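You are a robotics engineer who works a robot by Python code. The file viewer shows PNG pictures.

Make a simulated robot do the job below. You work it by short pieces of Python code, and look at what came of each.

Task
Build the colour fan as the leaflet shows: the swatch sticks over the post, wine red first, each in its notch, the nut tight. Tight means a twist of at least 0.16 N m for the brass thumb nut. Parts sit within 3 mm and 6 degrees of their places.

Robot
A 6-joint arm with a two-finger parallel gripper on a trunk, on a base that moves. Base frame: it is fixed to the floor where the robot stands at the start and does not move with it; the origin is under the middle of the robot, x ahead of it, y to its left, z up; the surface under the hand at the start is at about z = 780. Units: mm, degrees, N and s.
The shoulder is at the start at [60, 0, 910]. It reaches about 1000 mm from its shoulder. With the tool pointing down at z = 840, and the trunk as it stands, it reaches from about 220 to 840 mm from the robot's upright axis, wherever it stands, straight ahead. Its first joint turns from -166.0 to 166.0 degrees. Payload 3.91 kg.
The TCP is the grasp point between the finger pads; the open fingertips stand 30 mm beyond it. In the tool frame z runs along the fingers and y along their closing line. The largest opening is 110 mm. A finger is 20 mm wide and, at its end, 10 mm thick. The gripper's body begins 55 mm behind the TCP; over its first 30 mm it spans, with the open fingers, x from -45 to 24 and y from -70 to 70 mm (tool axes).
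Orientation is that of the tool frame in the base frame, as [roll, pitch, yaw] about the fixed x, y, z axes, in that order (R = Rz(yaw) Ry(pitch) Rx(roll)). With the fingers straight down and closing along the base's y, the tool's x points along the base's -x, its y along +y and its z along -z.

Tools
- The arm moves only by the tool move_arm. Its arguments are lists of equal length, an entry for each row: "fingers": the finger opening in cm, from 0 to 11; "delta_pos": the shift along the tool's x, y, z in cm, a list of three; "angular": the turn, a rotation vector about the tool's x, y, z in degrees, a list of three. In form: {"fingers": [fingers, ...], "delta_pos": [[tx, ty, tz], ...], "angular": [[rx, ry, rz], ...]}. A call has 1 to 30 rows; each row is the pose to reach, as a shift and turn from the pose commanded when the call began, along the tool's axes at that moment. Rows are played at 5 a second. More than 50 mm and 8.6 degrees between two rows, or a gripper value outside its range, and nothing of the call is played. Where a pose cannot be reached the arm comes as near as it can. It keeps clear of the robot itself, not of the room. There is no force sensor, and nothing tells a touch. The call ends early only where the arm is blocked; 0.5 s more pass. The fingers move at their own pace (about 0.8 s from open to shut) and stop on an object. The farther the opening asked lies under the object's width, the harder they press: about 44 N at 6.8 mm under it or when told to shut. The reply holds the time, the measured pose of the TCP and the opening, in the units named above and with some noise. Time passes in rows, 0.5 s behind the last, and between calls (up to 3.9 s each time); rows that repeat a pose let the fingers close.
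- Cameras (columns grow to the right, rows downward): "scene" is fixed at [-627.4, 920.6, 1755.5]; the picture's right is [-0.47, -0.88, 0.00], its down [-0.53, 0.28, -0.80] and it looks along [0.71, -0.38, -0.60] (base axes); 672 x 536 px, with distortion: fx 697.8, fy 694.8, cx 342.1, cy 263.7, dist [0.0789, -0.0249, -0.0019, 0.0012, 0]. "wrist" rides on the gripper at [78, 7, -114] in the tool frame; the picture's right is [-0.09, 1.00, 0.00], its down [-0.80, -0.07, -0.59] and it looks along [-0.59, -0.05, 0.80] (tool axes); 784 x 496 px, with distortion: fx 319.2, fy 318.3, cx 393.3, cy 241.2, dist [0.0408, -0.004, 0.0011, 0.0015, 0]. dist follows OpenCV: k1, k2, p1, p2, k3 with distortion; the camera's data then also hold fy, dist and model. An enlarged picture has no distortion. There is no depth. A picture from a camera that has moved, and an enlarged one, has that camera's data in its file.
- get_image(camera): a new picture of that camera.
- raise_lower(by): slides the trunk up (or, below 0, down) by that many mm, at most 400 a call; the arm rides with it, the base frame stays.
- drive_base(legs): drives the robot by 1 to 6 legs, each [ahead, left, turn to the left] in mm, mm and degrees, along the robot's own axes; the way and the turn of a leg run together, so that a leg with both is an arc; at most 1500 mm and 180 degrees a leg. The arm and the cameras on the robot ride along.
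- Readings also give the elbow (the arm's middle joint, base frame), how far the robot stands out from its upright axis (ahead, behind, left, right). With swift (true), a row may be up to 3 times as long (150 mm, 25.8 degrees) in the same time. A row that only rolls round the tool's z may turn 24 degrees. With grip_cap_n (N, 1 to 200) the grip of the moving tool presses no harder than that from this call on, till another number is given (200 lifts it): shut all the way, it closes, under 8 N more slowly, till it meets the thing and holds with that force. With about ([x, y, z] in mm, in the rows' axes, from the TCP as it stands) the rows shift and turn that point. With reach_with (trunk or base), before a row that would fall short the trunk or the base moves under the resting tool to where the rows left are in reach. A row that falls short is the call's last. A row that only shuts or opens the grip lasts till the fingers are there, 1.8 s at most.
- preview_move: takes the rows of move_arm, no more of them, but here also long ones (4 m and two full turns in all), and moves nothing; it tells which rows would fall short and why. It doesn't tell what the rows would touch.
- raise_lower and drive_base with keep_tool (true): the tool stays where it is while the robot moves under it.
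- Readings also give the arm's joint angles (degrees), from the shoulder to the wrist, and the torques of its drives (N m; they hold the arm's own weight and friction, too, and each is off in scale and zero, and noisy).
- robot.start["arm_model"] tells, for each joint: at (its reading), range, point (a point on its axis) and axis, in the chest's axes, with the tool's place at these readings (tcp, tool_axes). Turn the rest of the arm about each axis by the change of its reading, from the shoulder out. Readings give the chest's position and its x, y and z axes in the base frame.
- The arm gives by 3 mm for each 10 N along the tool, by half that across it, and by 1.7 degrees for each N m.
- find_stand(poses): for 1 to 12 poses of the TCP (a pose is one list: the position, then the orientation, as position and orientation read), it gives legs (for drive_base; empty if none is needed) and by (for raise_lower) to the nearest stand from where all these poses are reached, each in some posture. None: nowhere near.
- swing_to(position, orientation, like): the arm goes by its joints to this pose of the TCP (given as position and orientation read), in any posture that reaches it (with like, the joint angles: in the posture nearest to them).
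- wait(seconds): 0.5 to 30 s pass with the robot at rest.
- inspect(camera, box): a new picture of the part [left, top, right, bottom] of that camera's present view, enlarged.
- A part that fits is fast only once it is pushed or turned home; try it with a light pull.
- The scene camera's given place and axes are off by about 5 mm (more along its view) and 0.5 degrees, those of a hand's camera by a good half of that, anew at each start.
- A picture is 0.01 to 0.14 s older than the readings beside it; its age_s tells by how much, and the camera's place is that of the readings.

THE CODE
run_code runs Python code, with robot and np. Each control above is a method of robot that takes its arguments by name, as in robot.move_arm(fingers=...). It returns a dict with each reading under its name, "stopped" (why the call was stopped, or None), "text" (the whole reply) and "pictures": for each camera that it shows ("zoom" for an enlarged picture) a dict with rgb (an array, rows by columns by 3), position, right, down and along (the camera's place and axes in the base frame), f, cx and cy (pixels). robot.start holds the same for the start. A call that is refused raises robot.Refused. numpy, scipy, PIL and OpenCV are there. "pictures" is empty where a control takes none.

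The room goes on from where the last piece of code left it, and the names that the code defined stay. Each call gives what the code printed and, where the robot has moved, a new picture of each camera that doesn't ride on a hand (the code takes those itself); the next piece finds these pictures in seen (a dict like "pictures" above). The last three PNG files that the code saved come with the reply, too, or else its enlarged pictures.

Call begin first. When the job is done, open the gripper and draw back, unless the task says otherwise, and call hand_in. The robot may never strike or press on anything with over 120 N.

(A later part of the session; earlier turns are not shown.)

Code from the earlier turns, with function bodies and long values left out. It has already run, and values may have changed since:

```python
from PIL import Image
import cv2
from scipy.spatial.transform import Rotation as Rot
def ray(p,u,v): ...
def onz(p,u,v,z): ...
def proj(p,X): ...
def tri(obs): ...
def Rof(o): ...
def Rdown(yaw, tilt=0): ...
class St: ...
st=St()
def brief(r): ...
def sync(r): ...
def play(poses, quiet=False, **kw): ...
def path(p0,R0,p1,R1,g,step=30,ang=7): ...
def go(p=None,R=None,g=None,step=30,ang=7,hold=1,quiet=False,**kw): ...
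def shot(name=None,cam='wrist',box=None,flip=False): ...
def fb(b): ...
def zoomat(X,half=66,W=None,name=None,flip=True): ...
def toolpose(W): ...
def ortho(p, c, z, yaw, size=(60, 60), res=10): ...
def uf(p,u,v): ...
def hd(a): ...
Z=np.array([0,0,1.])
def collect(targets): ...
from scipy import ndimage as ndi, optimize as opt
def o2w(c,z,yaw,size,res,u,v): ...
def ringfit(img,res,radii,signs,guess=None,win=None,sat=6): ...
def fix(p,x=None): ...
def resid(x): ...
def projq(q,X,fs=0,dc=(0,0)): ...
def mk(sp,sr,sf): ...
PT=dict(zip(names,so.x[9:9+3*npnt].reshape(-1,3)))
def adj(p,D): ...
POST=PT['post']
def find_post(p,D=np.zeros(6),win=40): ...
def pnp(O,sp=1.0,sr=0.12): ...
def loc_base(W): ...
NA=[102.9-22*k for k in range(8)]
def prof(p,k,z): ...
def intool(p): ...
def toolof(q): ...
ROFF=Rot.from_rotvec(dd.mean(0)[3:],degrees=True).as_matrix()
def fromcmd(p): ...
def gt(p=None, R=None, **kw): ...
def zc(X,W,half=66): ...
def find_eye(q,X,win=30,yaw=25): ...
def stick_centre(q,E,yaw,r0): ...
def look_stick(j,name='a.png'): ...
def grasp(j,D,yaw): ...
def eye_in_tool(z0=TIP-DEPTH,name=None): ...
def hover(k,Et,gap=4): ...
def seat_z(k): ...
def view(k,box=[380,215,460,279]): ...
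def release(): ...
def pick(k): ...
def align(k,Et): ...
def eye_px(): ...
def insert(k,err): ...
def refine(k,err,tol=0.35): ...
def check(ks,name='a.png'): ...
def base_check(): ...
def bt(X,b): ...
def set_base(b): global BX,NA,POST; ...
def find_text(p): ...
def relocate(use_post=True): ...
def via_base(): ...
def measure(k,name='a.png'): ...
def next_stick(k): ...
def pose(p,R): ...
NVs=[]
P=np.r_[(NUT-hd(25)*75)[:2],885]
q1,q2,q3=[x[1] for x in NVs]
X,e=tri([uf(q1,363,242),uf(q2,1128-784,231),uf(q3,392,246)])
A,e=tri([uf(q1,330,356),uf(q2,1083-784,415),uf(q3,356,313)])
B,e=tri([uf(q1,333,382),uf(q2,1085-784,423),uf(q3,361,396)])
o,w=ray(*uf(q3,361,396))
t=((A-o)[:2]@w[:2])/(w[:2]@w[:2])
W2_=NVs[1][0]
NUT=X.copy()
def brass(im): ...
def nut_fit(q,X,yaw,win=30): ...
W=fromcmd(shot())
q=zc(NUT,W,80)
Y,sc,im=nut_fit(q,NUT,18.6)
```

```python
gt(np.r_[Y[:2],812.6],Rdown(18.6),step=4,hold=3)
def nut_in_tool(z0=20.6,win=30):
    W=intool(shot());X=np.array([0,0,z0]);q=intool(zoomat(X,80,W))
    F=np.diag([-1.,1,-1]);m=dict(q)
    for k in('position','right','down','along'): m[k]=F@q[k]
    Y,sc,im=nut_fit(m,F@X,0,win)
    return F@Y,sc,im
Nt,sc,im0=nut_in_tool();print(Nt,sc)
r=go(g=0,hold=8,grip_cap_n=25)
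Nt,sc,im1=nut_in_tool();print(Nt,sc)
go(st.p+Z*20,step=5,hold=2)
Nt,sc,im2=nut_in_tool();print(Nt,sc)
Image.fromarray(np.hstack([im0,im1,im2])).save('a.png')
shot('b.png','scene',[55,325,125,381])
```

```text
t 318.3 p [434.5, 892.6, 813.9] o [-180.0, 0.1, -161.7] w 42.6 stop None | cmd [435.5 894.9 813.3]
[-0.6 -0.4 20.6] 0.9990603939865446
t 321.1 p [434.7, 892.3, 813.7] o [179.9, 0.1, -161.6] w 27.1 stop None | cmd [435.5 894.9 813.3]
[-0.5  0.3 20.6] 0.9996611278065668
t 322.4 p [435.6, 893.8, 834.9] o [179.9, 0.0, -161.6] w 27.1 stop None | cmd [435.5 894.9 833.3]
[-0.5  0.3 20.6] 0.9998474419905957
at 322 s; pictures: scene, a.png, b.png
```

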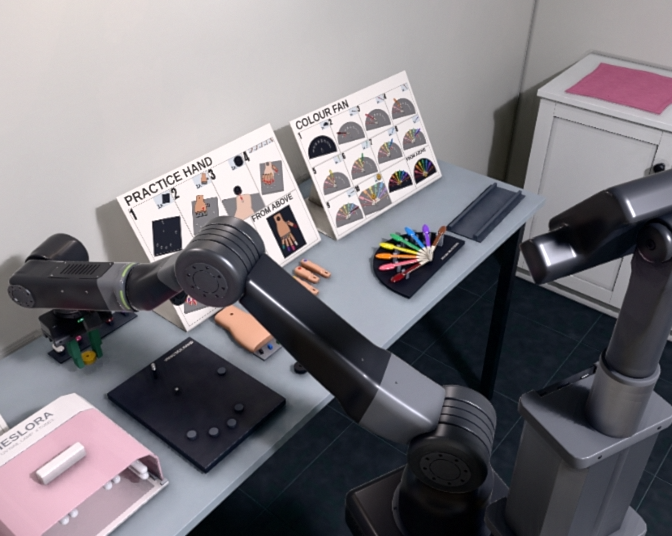

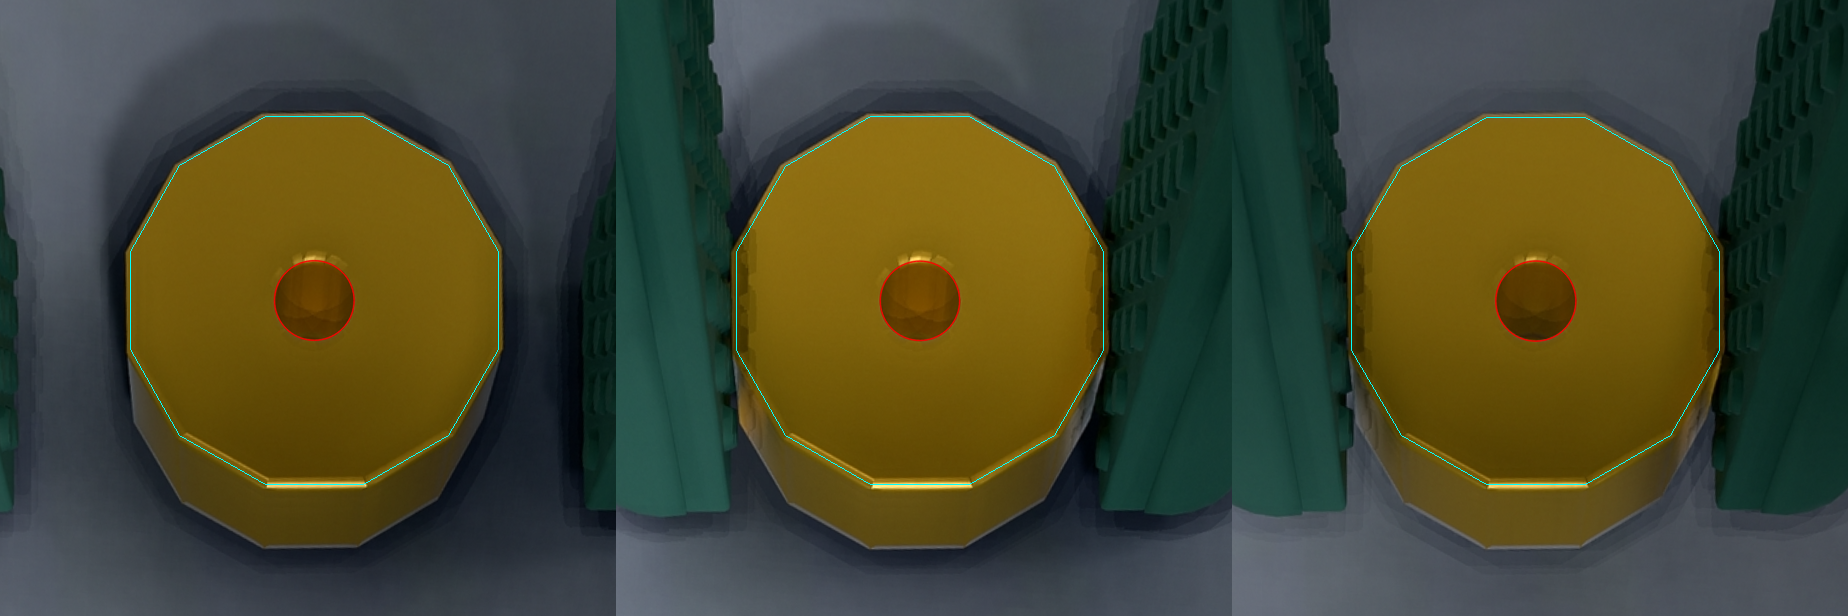

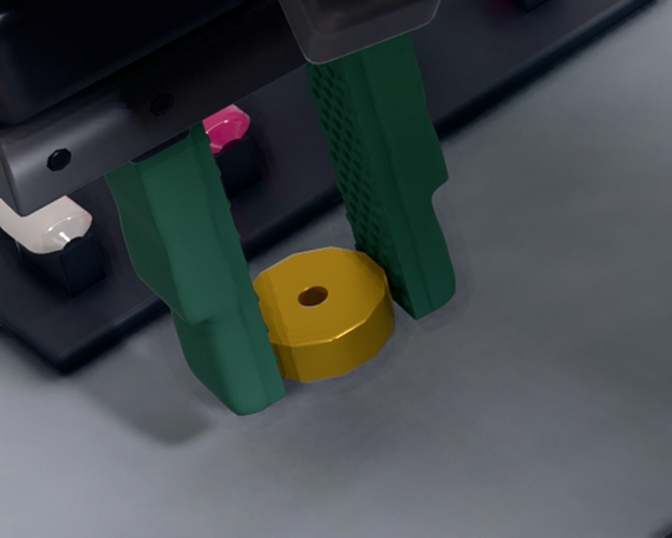

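```python
go(np.r_[st.p[:2],900],step=15,hold=0,quiet=True)
go([330,800,1000],Rdown(25),hold=0,quiet=True)
go([235,700,1030],Rdown(25),hold=2)
c0=np.array(st.last['chest position']);p0=np.array(st.last['position'])
r=robot.drive_base(legs=[[165,-452,0]]);print(r['text'])
print(np.array(r['chest position'])-c0,np.array(r['position'])-p0)
st.p=st.p+np.r_[(np.array(r['chest position'])-c0)[:2],0];st.last=r
print(nut_in_tool()[:2])
```

```text
t 327.8 p [235.2, 699.0, 1030.1] o [179.9, 0.2, -155.2] w 27.1 stop None | cmd [ 235.  700. 1030.]
clock: 330.8
position: [398.9, 244.2, 1030.4]
orientation: [179.9, 0.2, -155.2]
gripper_width: 27.1
joint angles: [-45.1, 15.2, 0.0, 83.3, -0.1, 81.3, 20.2]
joint torques: [0.01, -12.9, 0.39, -8.86, -1.09, 0.11, 0.06]
elbow: [102.9, 42.2, 1340.1]
trunk travel left (down, up): [-325.0, 215.0]
robot x, y, heading: [2.5, -3.7, 0.3]
stands out: [449.0, 280.0, 344.0, 280.0]
chest position: [1.3, -2.4, 910.2]
chest axes: [[1.0, 0.0, -0.0002], [0.0, 1.0, -0.001], [0.0002, 0.001, 1.0]]
[ 166.  -453.8    0.7] [ 163.7 -454.8    0.3]
(array([-0.6,  0.3, 20.6]), np.float64(0.9999935233289075))
at 331 s; pictures: scene, 731_zoom.png
```

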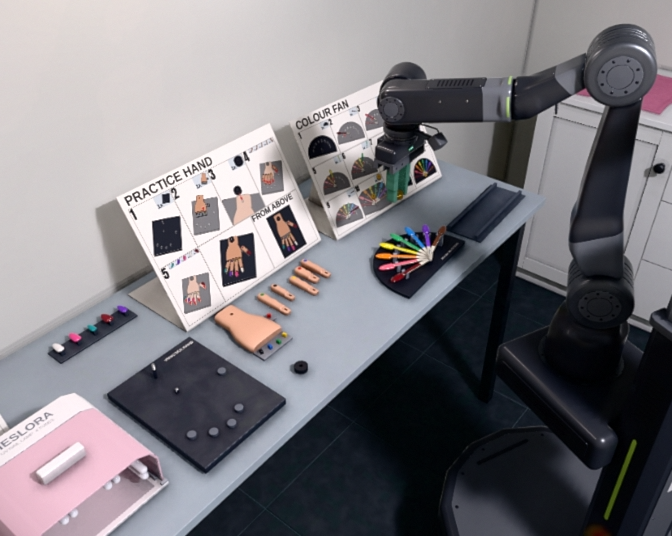

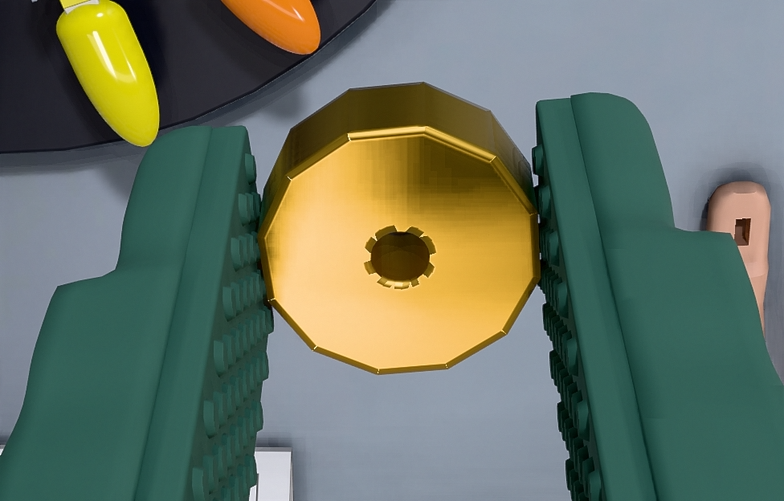

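```python
gt(np.r_[(POST+hd(25)*25)[:2],905],Rdown(25),step=20,hold=4)
relocate();relocate()
print(POST)
W=fromcmd(shot());o,sp,im=find_post(zc(POST,W),win=20);print(sp)
Image.fromarray(np.hstack([W['rgb'][:320][::-1,::-1],im])).save('a.png')
```

```text
t 333.2 p [429.2, 155.9, 905.8] o [179.9, 0.2, -155.2] w 27.1 stop None | cmd [428.5 156.7 905.7]
plate [-4.02, 0.26, 0.84] n 9 dz 0.48 rms 0.022
plate [-3.99, 0.25, 0.84] n 9 dz 0.52 rms 0.022
[402.  144.9 829.1]
0.9986152281188527
at 333 s; pictures: scene, a.png
```

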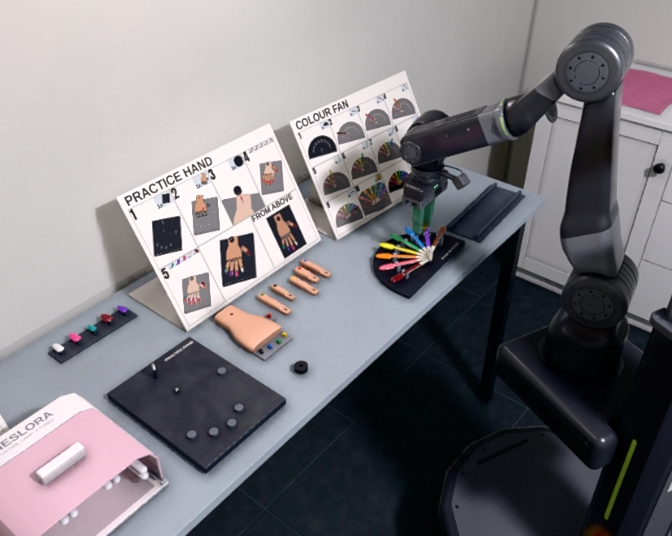

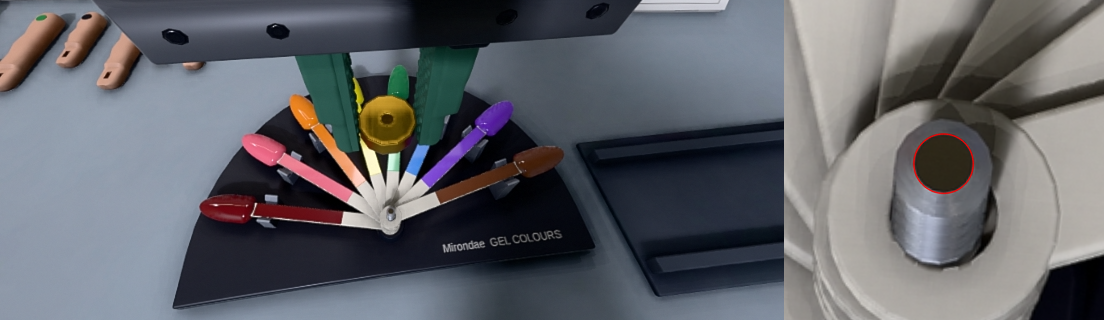

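```python
W=fromcmd(shot());O=[]
for n in ('t1','t3'): O+=find_text(zc(PT[n],W))
O.append(find_post(zc(POST,W),win=20)[0]);D,rms=pnp(O,0.7,0.1);print(np.round(D,2).tolist(),rms)
LM={}
for k in (0,1,6,7):
    X=POST+hd(NA[k])*31.5;X[2]=803.3+2.03*k
    q=adj(zc(X,W),D);LM[k]=(X,ortho(q,X,X[2],NA[k],(11,7),12))
def find_lm(W,D=np.zeros(6)):
    O=[]
    for k,(X,tp) in LM.items():
        q0=zc(X,W)
        if q0 is None: continue
        q=adj(q0,D);im=ortho(q,X,X[2],NA[k],(19,15),12)
        m=cv2.matchTemplate(im,tp,cv2.TM_CCOEFF_NORMED);_,mx,_,loc=cv2.minMaxLoc(m)
        if mx>0.9:
            Y=o2w(X,X[2],NA[k],(19,15),12,loc[0]+66,loc[1]+42);O.append((X,q0,*proj(q,Y)[0]))
    return O
def true_tool(lm=True):
    W=fromcmd(shot());O=[]
    for n in ('t1','t3'):
        q=zc(PT[n],W)
        if q is not None: O+=find_text(q)
    n0=len(O)
    if lm: O+=find_lm(W)
    D,rms=pnp(O,0.8,0.15)
    p,R=toolof(adj(W,D));print('text',n0,'lm',len(O)-n0,'D',np.round(D,2).tolist(),'rms',round(rms,3))
    return p,R,W
NT=np.array([-0.85,0.3,21.2]);NH=14
R53=Rdown(53)
gt(np.r_[POST[:2],890],R53,step=15,hold=0,quiet=True)
gt(POST+Z*4-R53@(NT+[0,0,NH]),R53,step=6,hold=3)
p,R,W=true_tool();err=p+R@(NT+[0,0,NH])-POST;print('nut bottom - post tip',np.round(err,2).tolist())
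q=zc(POST,W,80)
Image.fromarray(np.vstack([W['rgb'][:260][::-1,::-1],q['rgb'][::-1,::-1]])).save('a.png')
Sz=shot('b.png','scene',[405,225,455,265])
```

```text
[-0.2, 0.03, 0.41, -0.0, -0.08, -0.03] 0.014879972104736967
t 336.1 p [402.7, 142.0, 868.9] o [-180.0, 0.2, -127.2] w 27.1 stop None | cmd [403.5 145.  869. ]
text 7 lm 0 D [-0.28, -0.89, 0.42, -0.04, 0.05, -0.23] rms 0.013
nut bottom - post tip [-0.17, -1.2, 4.34]
at 336 s; pictures: scene, a.png, b.png
```

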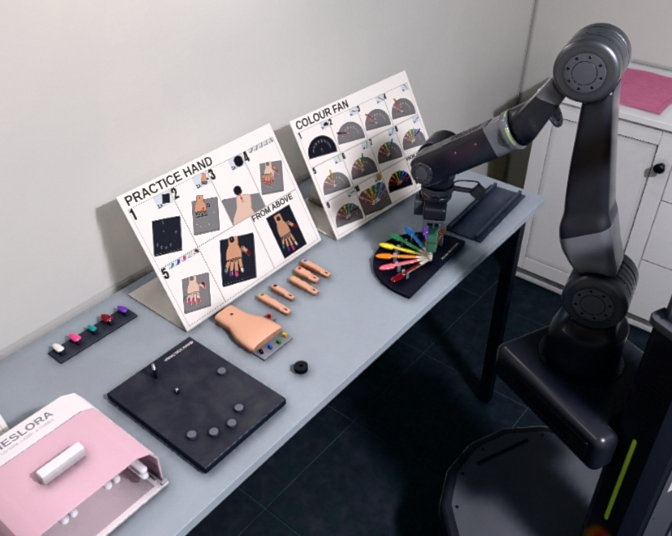

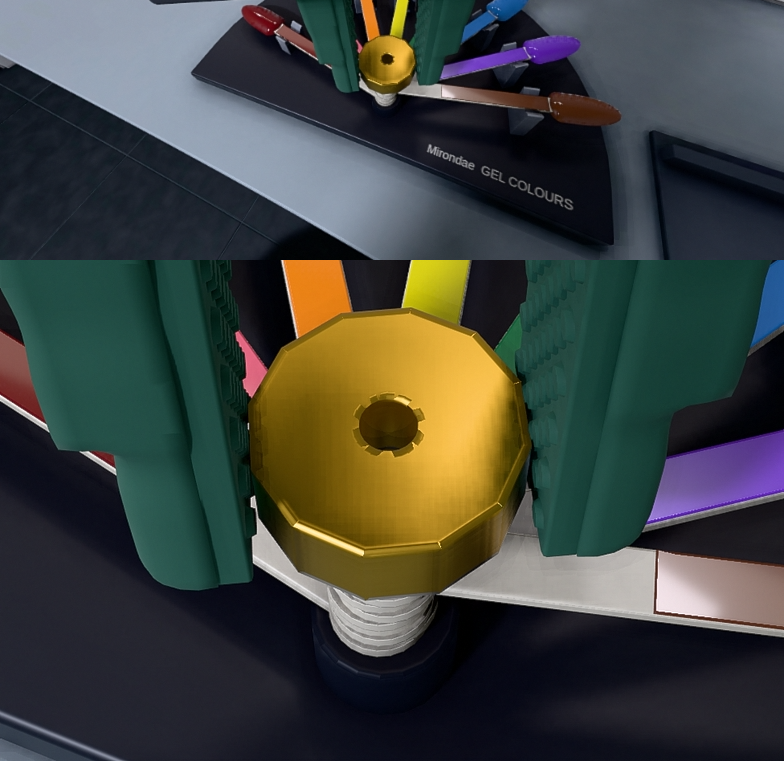

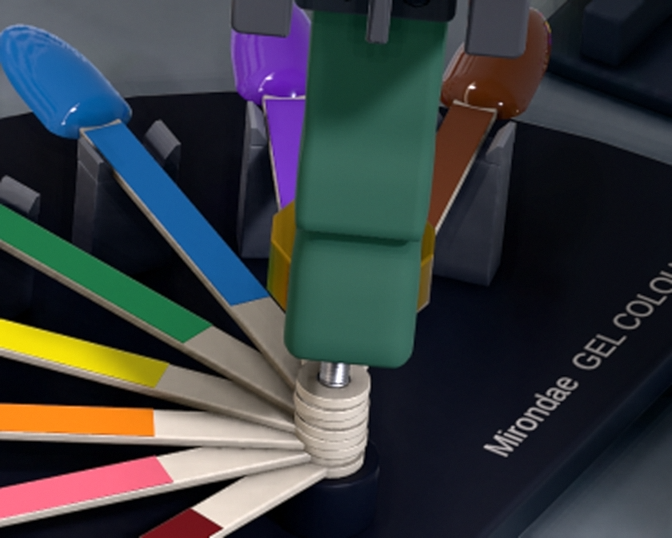

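```python
go(st.p-np.r_[err[:2],0]-Z*2,hold=3)
def nut_err():
    p,R,W=true_tool(False);err=p+R@(NT+[0,0,NH])-POST;print('nut bottom - post tip',np.round(err,2).tolist());return err,W
def pics(W=None):
    if W is None: W=fromcmd(shot())
    q=zc(POST,W,80)
    Image.fromarray(np.vstack([W['rgb'][:260][::-1,::-1],q['rgb'][::-1,::-1]])).save('a.png')
    return shot('b.png','scene',[405,228,455,268])
err,W=nut_err()
q=zc(POST,W,80)
im=q['rgb'].copy();p,R,_=true_tool(False)
pics(W);print(st.last['joint torques'],st.last['joint angles'])
```

```text
t 337.0 p [404.1, 145.0, 867.6] o [-180.0, 0.1, -127.2] w 27.1 stop None | cmd [403.6 146.2 867. ]
text 7 lm 0 D [-0.37, -0.48, 0.02, 0.02, 0.08, -0.23] rms 0.009
nut bottom - post tip [-0.17, 0.58, 1.97]
text 7 lm 0 D [-0.37, -0.48, 0.02, 0.02, 0.08, -0.23] rms 0.009
[-0.76, -13.55, 0.11, -7.17, -0.92, 0.21, -0.16] [-33.4, 21.2, 0.0, 105.8, 0.0, 52.9, -19.2]
at 337 s; pictures: scene, a.png, b.png
```

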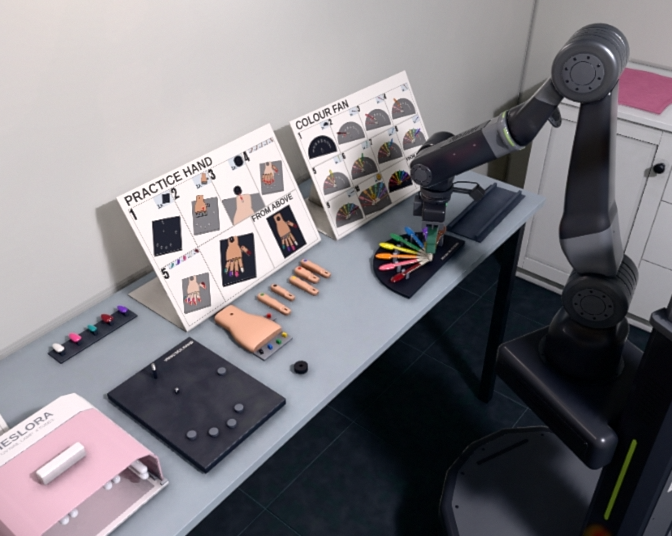

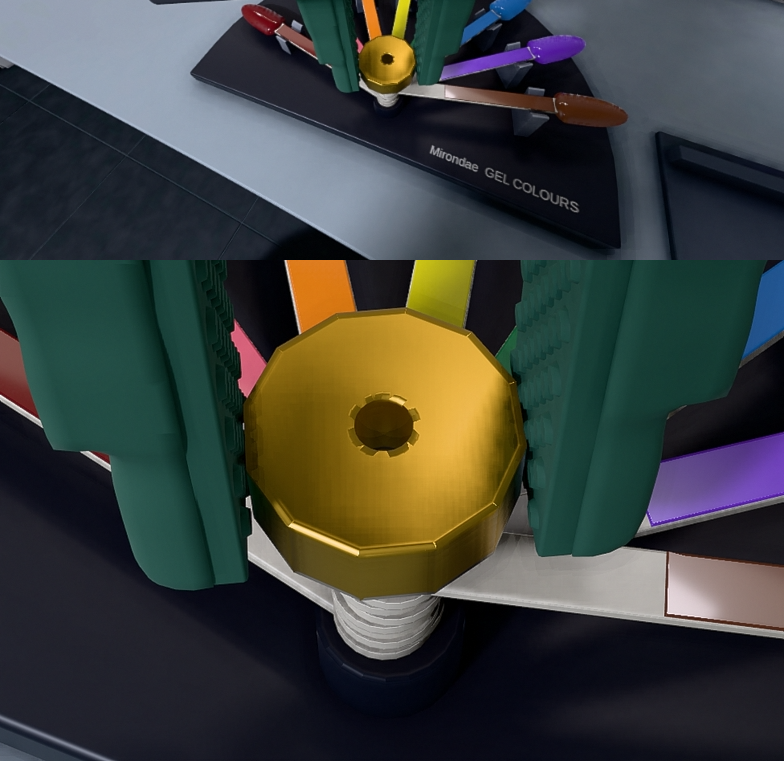

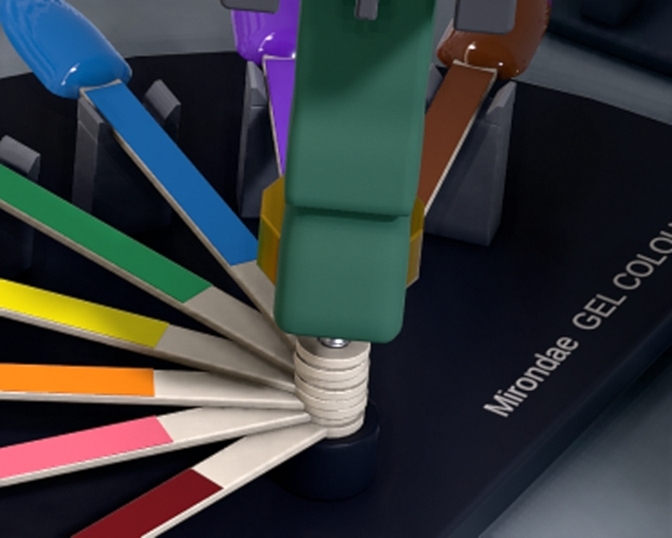

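```python
def true_tool(lm=False,quiet=True):
    W=fromcmd(shot());O=[]
    for n in ('t1','t3'):
        q=zc(PT[n],W)
        if q is not None: O+=find_text(q)
    if len(O)<3: return None,None,None,len(O)
    D,rms=pnp(O,1.5,0.15)
    p,R=toolof(adj(W,D))
    return p,R,D,len(O)
def status(tag=''):
    p,R,D,n=true_tool();Nt,sc,_=nut_in_tool(win=24);r=st.last
    e=None if p is None else np.round(p+R@(NT+[0,0,NH])-POST,2).tolist()
    print(tag,'cmdz',round(st.p[2],1),'readz',r['position'][2],'nut-tip',e,'D',None if D is None else np.round(D,2).tolist(),n,'Nt',np.round(Nt[:2],2).tolist(),'w',r['gripper_width'],'tq',r['joint torques'],'j7',r['joint angles'][6])
    return D
go(st.p+[0.1,-0.35,0],hold=1,quiet=True)
for i in range(6):
    go(st.p-Z*1.2,hold=1,quiet=True);D=status()
    if D[2]>1.5: break
pics()
```

```text
cmdz 865.8 readz 865.3 nut-tip [0.61, 0.1, 0.59] D [0.2, -0.69, -0.23, 0.05, 0.03, -0.22] 7 Nt [-0.54, 0.31] w 27.1 tq [-0.64, -13.05, -0.29, -5.87, -0.9, 0.02, -0.13] j7 -19.3
 cmdz 864.6 readz 864.8 nut-tip [0.58, -0.32, -0.02] D [0.16, -1.1, 0.36, 0.05, 0.03, -0.22] 7 Nt [-0.54, 0.31] w 27.1 tq [-0.99, -12.66, 0.12, -6.16, -0.8, 0.04, -0.01] j7 -19.4
 cmdz 863.4 readz 862.9 nut-tip [0.33, -0.21, -1.22] D [-0.07, -0.99, 0.37, 0.05, 0.04, -0.23] 7 Nt [-0.54, 0.32] w 27.1 tq [-0.51, -12.82, 0.75, -6.06, -0.92, -0.38, -0.08] j7 -19.4
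 cmdz 862.2 readz 860.5 nut-tip [0.27, -0.08, -2.67] D [-0.11, -0.87, 0.11, 0.05, 0.04, -0.22] 7 Nt [-0.54, 0.32] w 27.1 tq [-0.76, -12.24, 0.15, -6.98, -0.9, -0.29, -0.07] j7 -19.3
 cmdz 861.0 readz 860.0 nut-tip [0.4, -0.19, -3.29] D [-0.02, -0.95, 0.7, 0.04, 0.03, -0.22] 7 Nt [-0.54, 0.31] w 27.1 tq [0.22, -13.45, -0.03, -6.27, -0.89, -0.08, -0.07] j7 -19.4
 cmdz 859.8 readz 859.7 nut-tip [0.36, -0.5, -4.86] D [-0.07, -1.22, 0.34, 0.03, 0.03, -0.24] 7 Nt [-0.53, 0.31] w 27.1 tq [-0.06, -12.84, 0.42, -6.45, -0.86, 0.18, -0.08] j7 -19.4
at 341 s; pictures: scene, a.png, b.png
```

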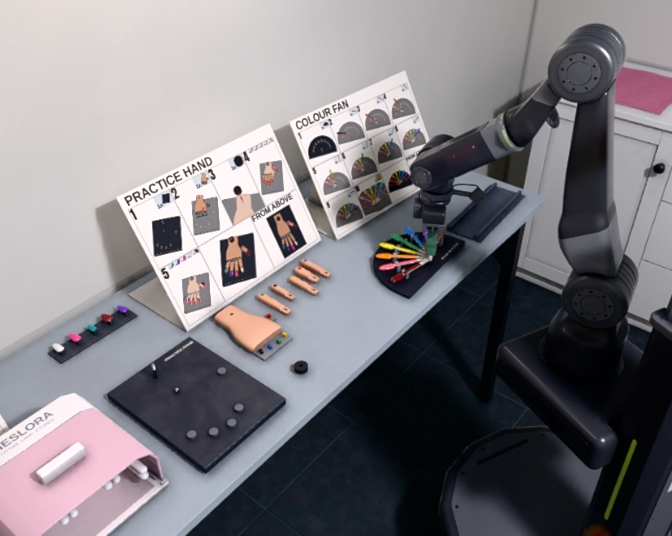

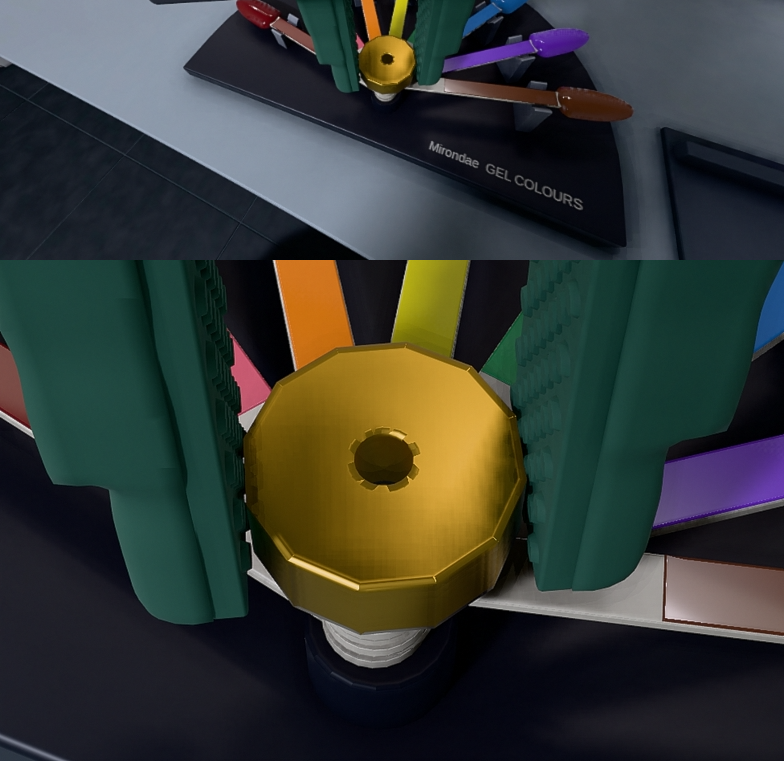

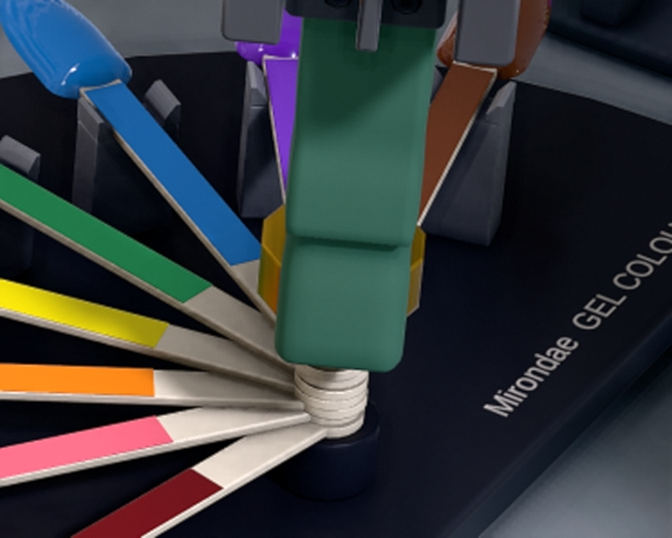

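```python
for i in range(7):
    go(st.p-Z*1.2,hold=1,quiet=True);D=status()
    if D[2]>1.5: break
pics()
```

```text
cmdz 858.6 readz 858.9 nut-tip [0.15, -0.37, -5.59] D [-0.28, -1.08, 0.81, 0.02, 0.03, -0.23] 6 Nt [-0.53, 0.31] w 27.1 tq [0.01, -12.22, 0.5, -5.63, -0.84, -0.08, -0.04] j7 -19.4
 cmdz 857.4 readz 858.1 nut-tip [-0.18, -0.27, -7.4] D [-0.59, -0.98, 0.21, 0.03, 0.05, -0.26] 6 Nt [-0.53, 0.36] w 27.1 tq [-0.67, -12.6, 0.62, -6.52, -1.22, -0.3, -0.03] j7 -19.3
 cmdz 856.2 readz 858.1 nut-tip [-0.26, -0.29, -7.28] D [-0.65, -1.04, 1.51, 0.03, 0.04, -0.22] 6 Nt [-0.51, 0.32] w 27.1 tq [-0.55, -13.46, 0.41, -6.53, -0.72, -0.32, 0.05] j7 -19.3
at 342 s; pictures: scene, a.png, b.png
```

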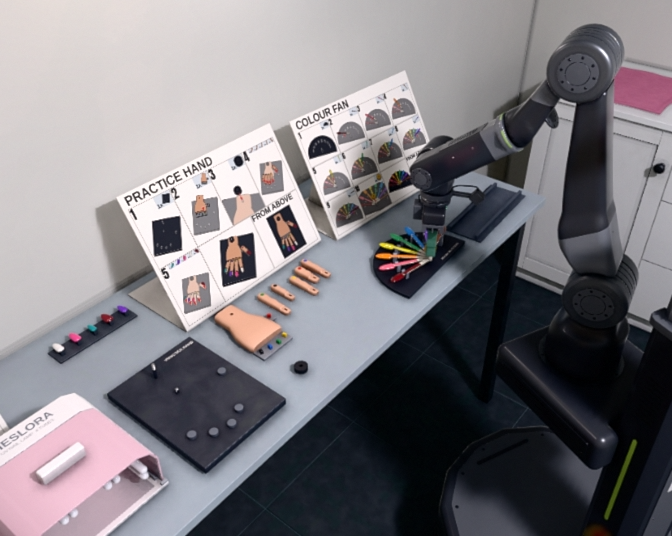

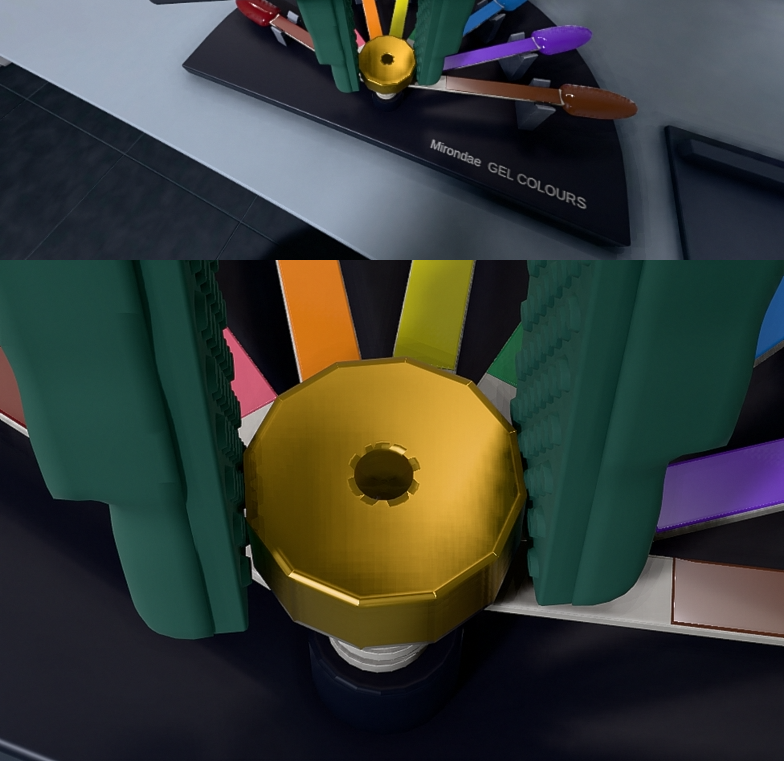

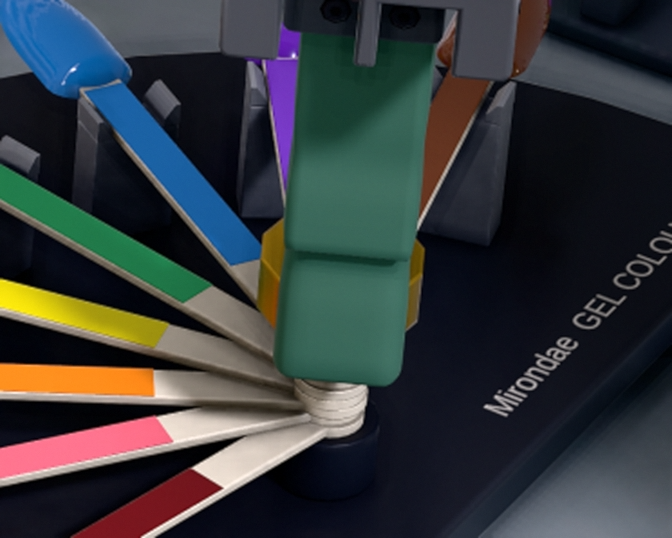

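```python
go(st.p-Z*1.2,hold=1,quiet=True);D=status()
YAW=53.
AX=st.p+st.R@np.array([NT[0],NT[1],0])   # commanded place of the nut's axis
def twist(dy,dz=0,step=5,hold=1,ecc=None,**kw):
    # dy<0: clockwise seen from above
    global YAW,AX
    e=np.array([NT[0],NT[1],0]) if ecc is None else ecc
    n=int(np.ceil(abs(dy)/step));P=[]
    for i in range(1,n+1):
        R=ROFF.T@Rdown(YAW+dy*i/n);P.append((AX+Z*dz*i/n-R@e,R,st.g))
    r=play(P+[P[-1]]*hold,quiet=True,**kw);YAW+=dy;AX=AX+Z*dz;return r
if D[2]>2:
    for i in range(3):
        twist(-20);D=status(f'yaw {YAW}')
pics()
```

```text
cmdz 855.0 readz 858.1 nut-tip [-0.26, -0.31, -7.25] D [-0.64, -1.11, 2.73, 0.05, 0.03, -0.2] 7 Nt [-0.51, 0.31] w 27.1 tq [-0.67, -10.74, 0.11, -5.4, -0.45, -0.38, -0.07] j7 -19.3
yaw 33.0 cmdz 855.0 readz 858.0 nut-tip [-0.06, -0.1, -7.71] D [-0.28, -1.03, 2.3, -0.06, -0.03, 0.22] 7 Nt [-0.52, 0.32] w 27.1 tq [-0.65, -10.54, 0.69, -5.39, -0.67, -0.42, -0.13] j7 0.3
yaw 13.0 cmdz 855.0 readz 857.0 nut-tip [-0.13, -0.03, -7.56] D [-0.5, -0.92, 2.39, -0.12, -0.06, 0.27] 8 Nt [-0.53, 0.32] w 27.1 tq [-0.1, -10.89, 0.61, -5.43, -0.55, -0.41, -0.01] j7 20.4
yaw -7.0 cmdz 855.0 readz 856.9 nut-tip [-0.2, 0.11, -7.19] D [-0.64, -0.67, 2.72, -0.11, -0.05, 0.16] 8 Nt [-0.6, 0.32] w 27.1 tq [-0.74, -10.74, 0.33, -5.75, -0.63, -0.3, 0.0] j7 40.7
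at 346 s; pictures: scene, a.png, b.png
```

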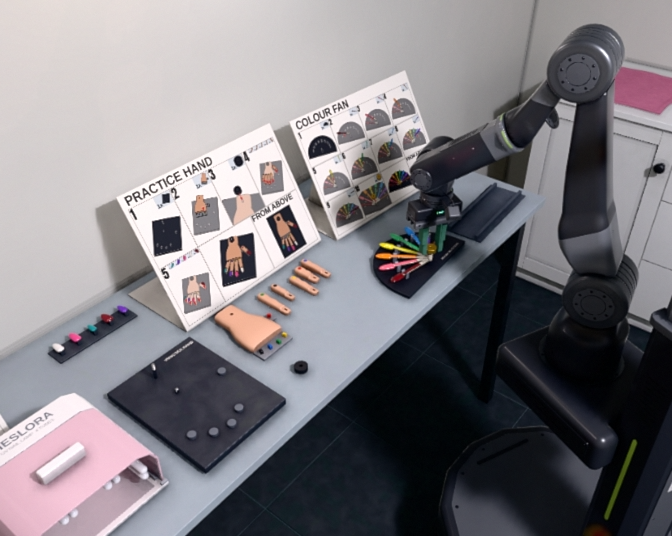

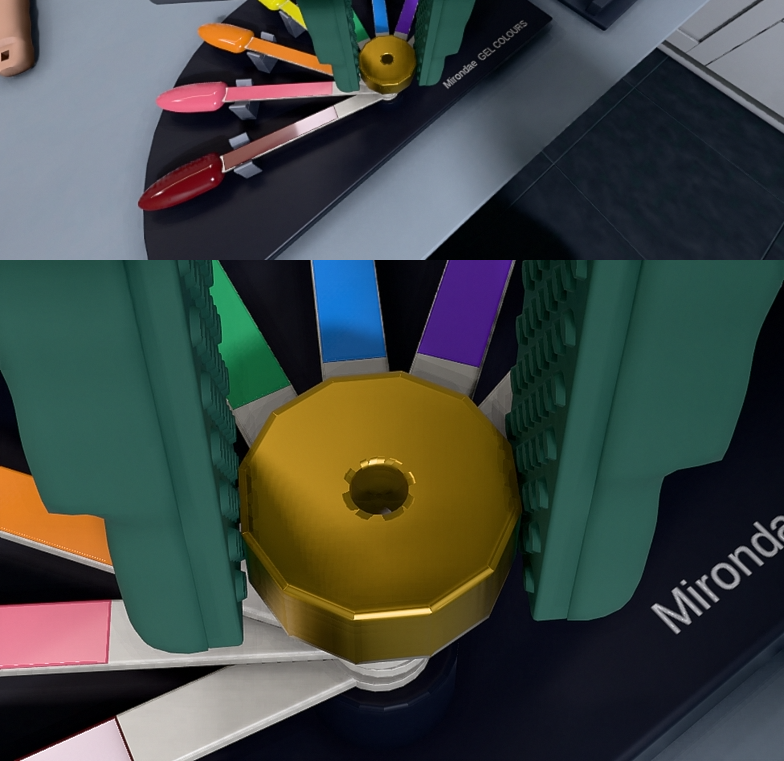

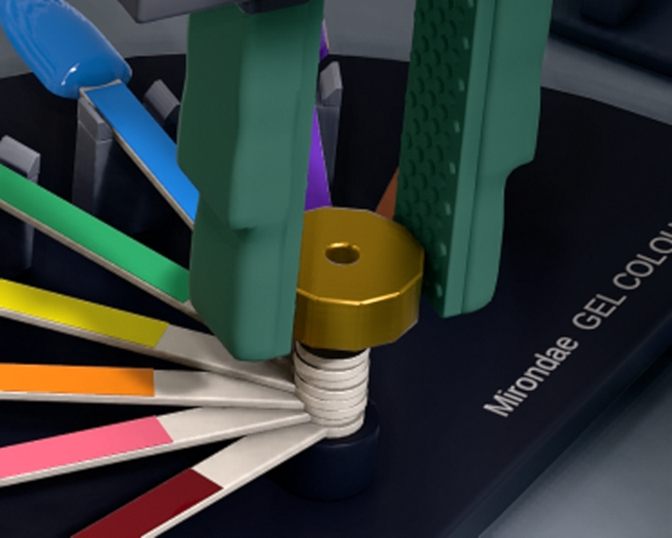

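```python
SB=[365,215,477,305]
def scene_pts():
    z=shot(None,'scene',SB);return z
Sref=scene_pts()
# features: corners of the plate, the text, and stick heads
def sxy(u,v): return (np.array([u,v])-SB[:2])*Sref['rgb'].shape[1]/(SB[2]-SB[0])
feat={'cornerL':sxy(408,296),'text':sxy(448,251),'wine':sxy(397,278),'pink':sxy(386,267),'orange':sxy(383,256),'yellow':sxy(386,246)}
def track(z=None):
    z=z or scene_pts();out={}
    a=Sref['rgb'];b=z['rgb']
    for n,c in feat.items():
        u,v=c.round().astype(int);tp=a[v-28:v+28,u-36:u+36]
        v0=max(0,v-60);u0=max(0,u-70)
        m=cv2.matchTemplate(b[v0:v+60,u0:u+70],tp,cv2.TM_CCOEFF_NORMED);_,mx,_,(x,y)=cv2.minMaxLoc(m)
        dx=dy=0
        if 0<x<m.shape[1]-1 and 0<y<m.shape[0]-1:
            dx=0.5*(m[y,x-1]-m[y,x+1])/(m[y,x-1]-2*mx+m[y,x+1]);dy=0.5*(m[y-1,x]-m[y+1,x])/(m[y-1,x]-2*mx+m[y+1,x])
        out[n]=(round(float(x+dx+u0+36-u)/2.65,1),round(float(y+dy+v0+28-v)/2.65,1)) if mx>0.8 else None
    return out
def tq7(n=4):
    return np.mean([robot.wait(seconds=0.5)['joint torques'] for i in range(n)],0)
Image.fromarray(Sref['rgb']).save('c.png')
for i in range(4):
    twist(-30,dz=-0.1);D=status(f'yaw {YAW}');print('   ',track())
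    if YAW==-37: shot('d.png','scene',[405,228,455,268])
pics()
```

```text
yaw -37.0 cmdz 854.9 readz 856.7 nut-tip None D None 0 Nt [-0.57, 0.27] w 27.1 tq [-1.21, -10.42, 0.0, -5.54, -0.53, -0.34, -0.11] j7 70.8
    {'cornerL': (-0.0, 0.0), 'text': (-0.0, -0.0), 'wine': (-0.0, 0.0), 'pink': (0.0, -0.0), 'orange': (0.0, 0.0), 'yellow': (0.1, -0.0)}
yaw -67.0 cmdz 854.8 readz 856.6 nut-tip [0.16, 0.91, -6.41] D [-0.3, 0.42, 3.58, -0.15, -0.05, 0.05] 4 Nt [-0.6, 0.34] w 27.1 tq [-0.23, -12.09, 0.07, -5.29, -0.45, -0.53, -0.06] j7 101.0
    {'cornerL': (-0.0, 0.0), 'text': (-0.0, -0.0), 'wine': (-0.0, -0.0), 'pink': (0.0, -0.0), 'orange': (-0.0, -0.0), 'yellow': (0.1, -0.0)}
yaw -97.0 cmdz 854.7 readz 856.3 nut-tip None D None 2 Nt [-0.6, 0.34] w 27.1 tq [-0.67, -10.43, 1.56, -5.51, -0.34, -0.56, 0.0] j7 131.0
    {'cornerL': (-0.0, 0.0), 'text': (-0.0, -0.0), 'wine': (-0.0, -0.0), 'pink': (-0.0, -0.0), 'orange': (-0.0, -0.0), 'yellow': (0.0, -0.0)}
yaw -127.0 cmdz 854.6 readz 856.2 nut-tip [0.6, 0.18, -7.18] D [0.28, -0.31, 3.09, -0.15, -0.03, -0.03] 5 Nt [-0.65, 0.36] w 27.1 tq [-1.13, -10.62, 0.35, -4.07, 0.02, 0.16, 0.06] j7 161.0
    {'cornerL': (-0.0, 0.0), 'text': (-0.0, -0.0), 'wine': (-0.0, -0.0), 'pink': (-0.0, -0.0), 'orange': (-0.0, 0.0), 'yellow': (-0.1, 0.0)}
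at 353 s; pictures: scene, d.png, a.png, b.png
```

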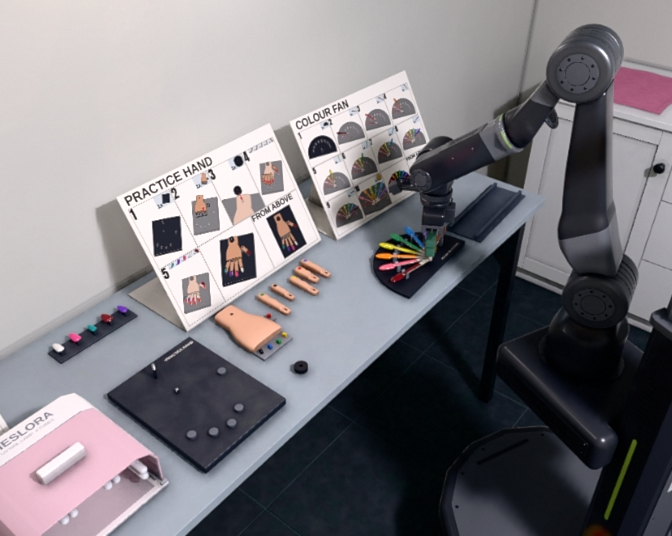

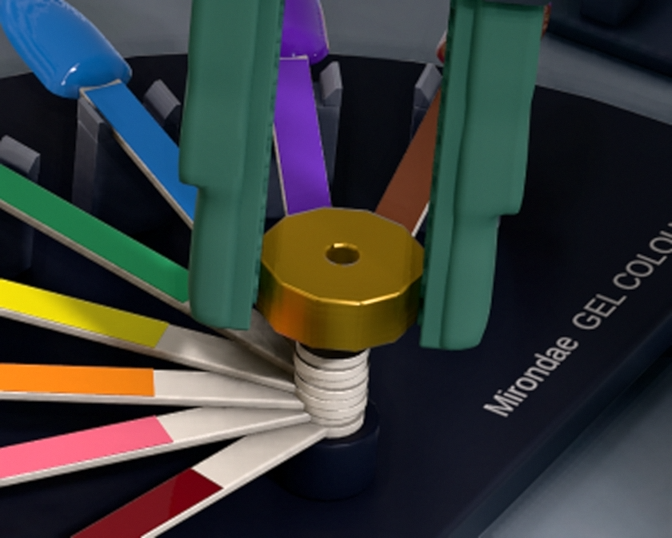

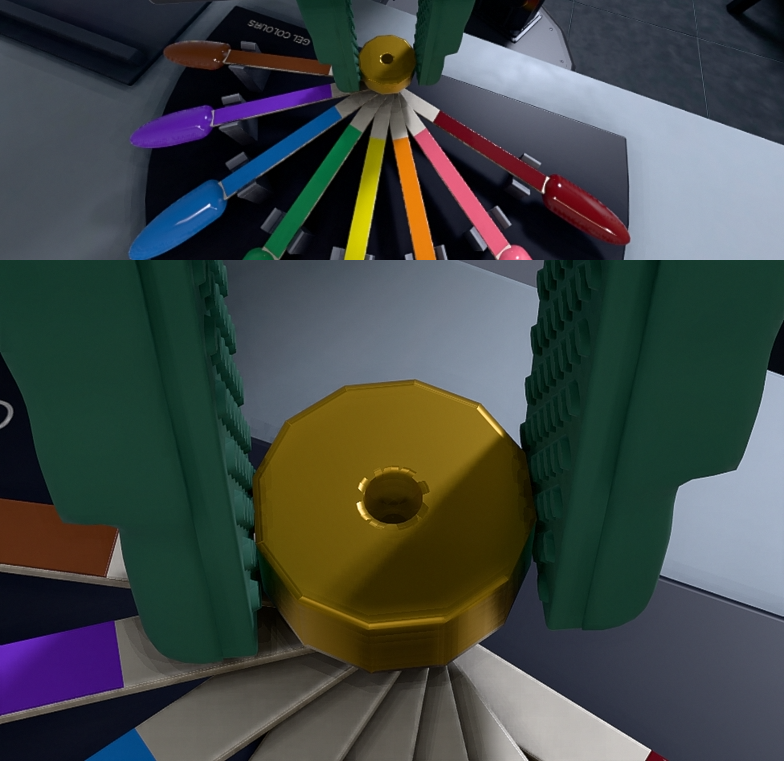

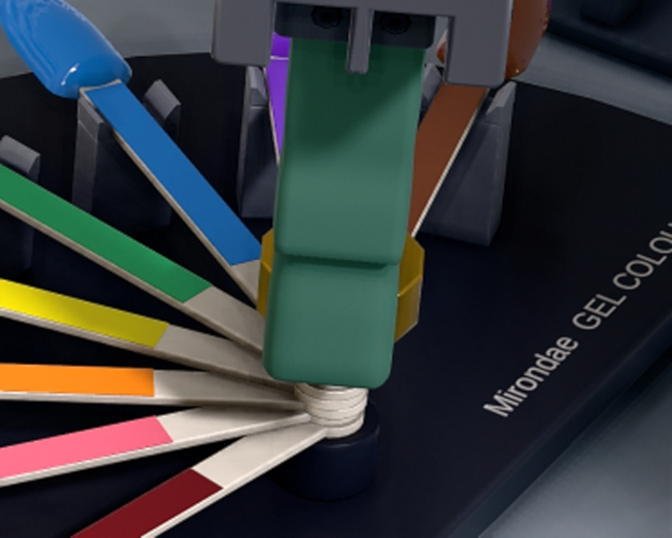

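```python
def nut_scene(name=None):
    z=shot(name,'scene',[405,228,455,268]);return z
def unwind(up):
    global YAW,AX
    go(st.p+Z*up,hold=1,quiet=True);AX=AX+Z*up
    go(g=4.0,hold=3,quiet=True)
    go(AX-st.R@E0,hold=0,quiet=True)
    while YAW<172:
        dy=min(150,173-YAW);n=int(np.ceil(dy/20))
        play([(st.p,ROFF.T@Rdown(YAW+dy*i/n),st.g) for i in range(1,n+1)],quiet=True);YAW+=dy
    go(AX-st.R@E0,hold=2)
E0=np.array([0,0.3,0])
unwind(2.3)
Nt,sc,im=nut_in_tool(z0=21.2);print(Nt,sc,st.last['joint angles'],track())
Image.fromarray(im).save('a.png');z1=nut_scene('b.png')
```

```text
t 359.5 p [404.2, 144.1, 857.3] o [-180.0, -0.5, -7.3] w 40.2 stop None | cmd [404.  147.  856.9]
[ 0.1  0.6 21.2] 0.9996325317998631 [-33.6, 22.2, 0.0, 106.7, -0.4, 50.6, -138.9] {'cornerL': (-0.0, 0.0), 'text': None, 'wine': (-0.0, -0.0), 'pink': (-0.0, -0.0), 'orange': (-0.0, 0.0), 'yellow': (0.0, -0.0)}
at 360 s; pictures: scene, a.png, b.png
```

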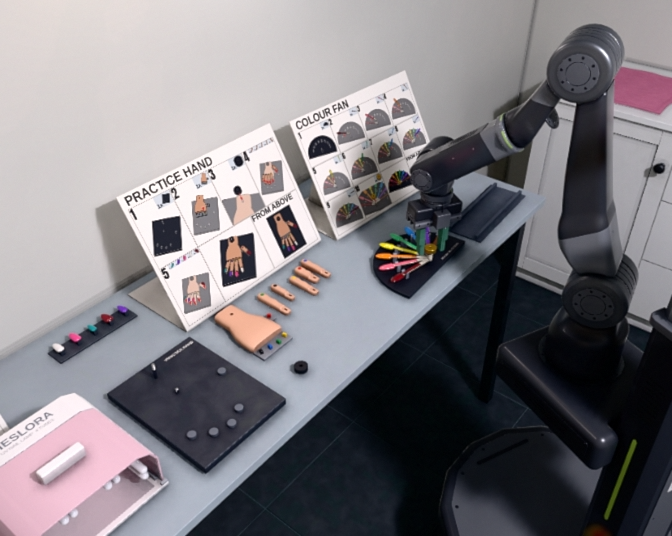

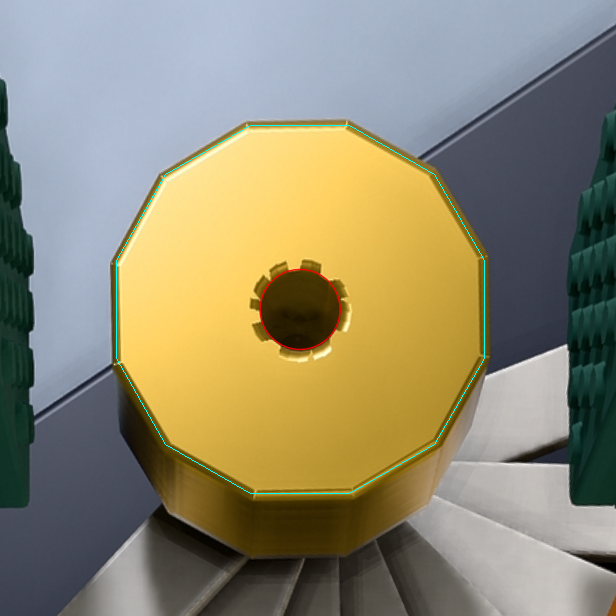

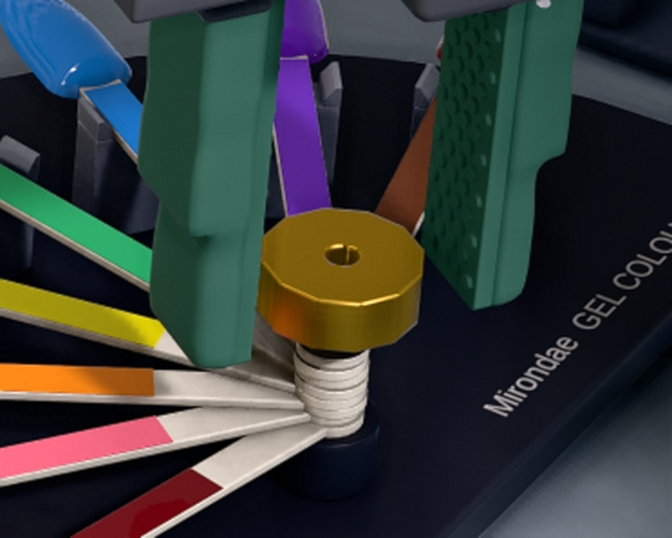

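```python
def nut_y(z):
    a=z1['rgb'][205:355,280:420];b=z['rgb'][190:390,265:435]
    f=lambda im:ndi.gaussian_filter(np.clip(brass(im),0,0.25),1).astype('f4')
    m=cv2.matchTemplate(f(b),f(a),cv2.TM_CCOEFF_NORMED);_,mx,_,(x,y)=cv2.minMaxLoc(m)
    dy=0.5*(m[y-1,x]-m[y+1,x])/(m[y-1,x]-2*mx+m[y+1,x]) if 0<y<m.shape[0]-1 else 0
    return round(float((y+dy-15)/4.8),2),x-15,round(mx,2)
TOTAL=180;LOG=[]
def moved(t,t0):
    return max([np.hypot(t[n][0]-t0[n][0],t[n][1]-t0[n][1]) for n in t if t[n] and t0.get(n)]+[0])
def stroke(pitch=0.9,step=10,lim=0.15):
    global TOTAL
    t0=track();out=[]
    while YAW>-126:
        r=twist(-step,dz=-pitch*step/360,step=5,hold=0,ecc=E0);TOTAL+=step
        tq=r['joint torques'][6];t=track();mv=moved(t,t0);lag=(r['orientation'][2]+180-YAW+180)%360-180
        LOG.append((TOTAL,tq,lag,mv));out.append(f'{tq:.2f}')
        if r['stopped']: print('stopped');break
        if tq>lim:
            tq=tq7(3)[6]
            if tq>lim-0.04: print('torque',tq);break
        if mv>1.2: print('plate moved',t);break
    print('total',TOTAL,'yaw',YAW,'tq',' '.join(out),'\n',t,'w',r['gripper_width'],'readz',r['position'][2],'cmdz',round(st.p[2],1),r['joint torques'])
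    return YAW<=-126
def regrip(down):
    global AX
    r=go(g=0,hold=6,grip_cap_n=25,quiet=True)
    go(st.p-Z*down,hold=1,quiet=True);AX=AX-Z*down
    print('grip',r['gripper_width'],track())
regrip(2.0)
if stroke():
    unwind(2.0);print('nut down by',nut_y(nut_scene('b.png')));print(nut_in_tool(z0=21.2)[:2])
else: pics()
```

```text
grip 25.8 {'cornerL': (-0.6, 0.1), 'text': (-0.3, 0.3), 'wine': (-0.9, -0.1), 'pink': (-0.3, 0.0), 'orange': (-0.2, 0.0), 'yellow': (-0.2, 0.0)}
total 480 yaw -127.0 tq -0.03 -0.02 -0.10 0.04 -0.12 -0.19 -0.03 0.01 0.02 -0.03 -0.11 -0.05 -0.11 -0.14 -0.12 -0.11 -0.06 -0.02 -0.11 -0.11 -0.16 -0.10 -0.06 -0.11 -0.10 -0.07 -0.16 -0.09 -0.16 -0.03 
 {'cornerL': (-0.6, 0.1), 'text': (-0.1, 0.1), 'wine': (-0.9, -0.1), 'pink': (-0.3, 0.0), 'orange': (-0.2, -0.0), 'yellow': (-0.2, -0.0)} w 25.2 readz 854.9 cmdz 854.2 [-0.47, -12.8, 0.79, -4.01, -0.44, 0.52, -0.03]
t 390.6 p [404.9, 142.8, 856.2] o [-179.9, -0.2, -7.3] w 40.0 stop None | cmd [404.  147.  856.2]
nut down by (0.77, -2, 0.99)
(array([-0.3,  0.2, 21.2]), np.float64(0.9998912199505862))
at 391 s; pictures: scene, b.png
```

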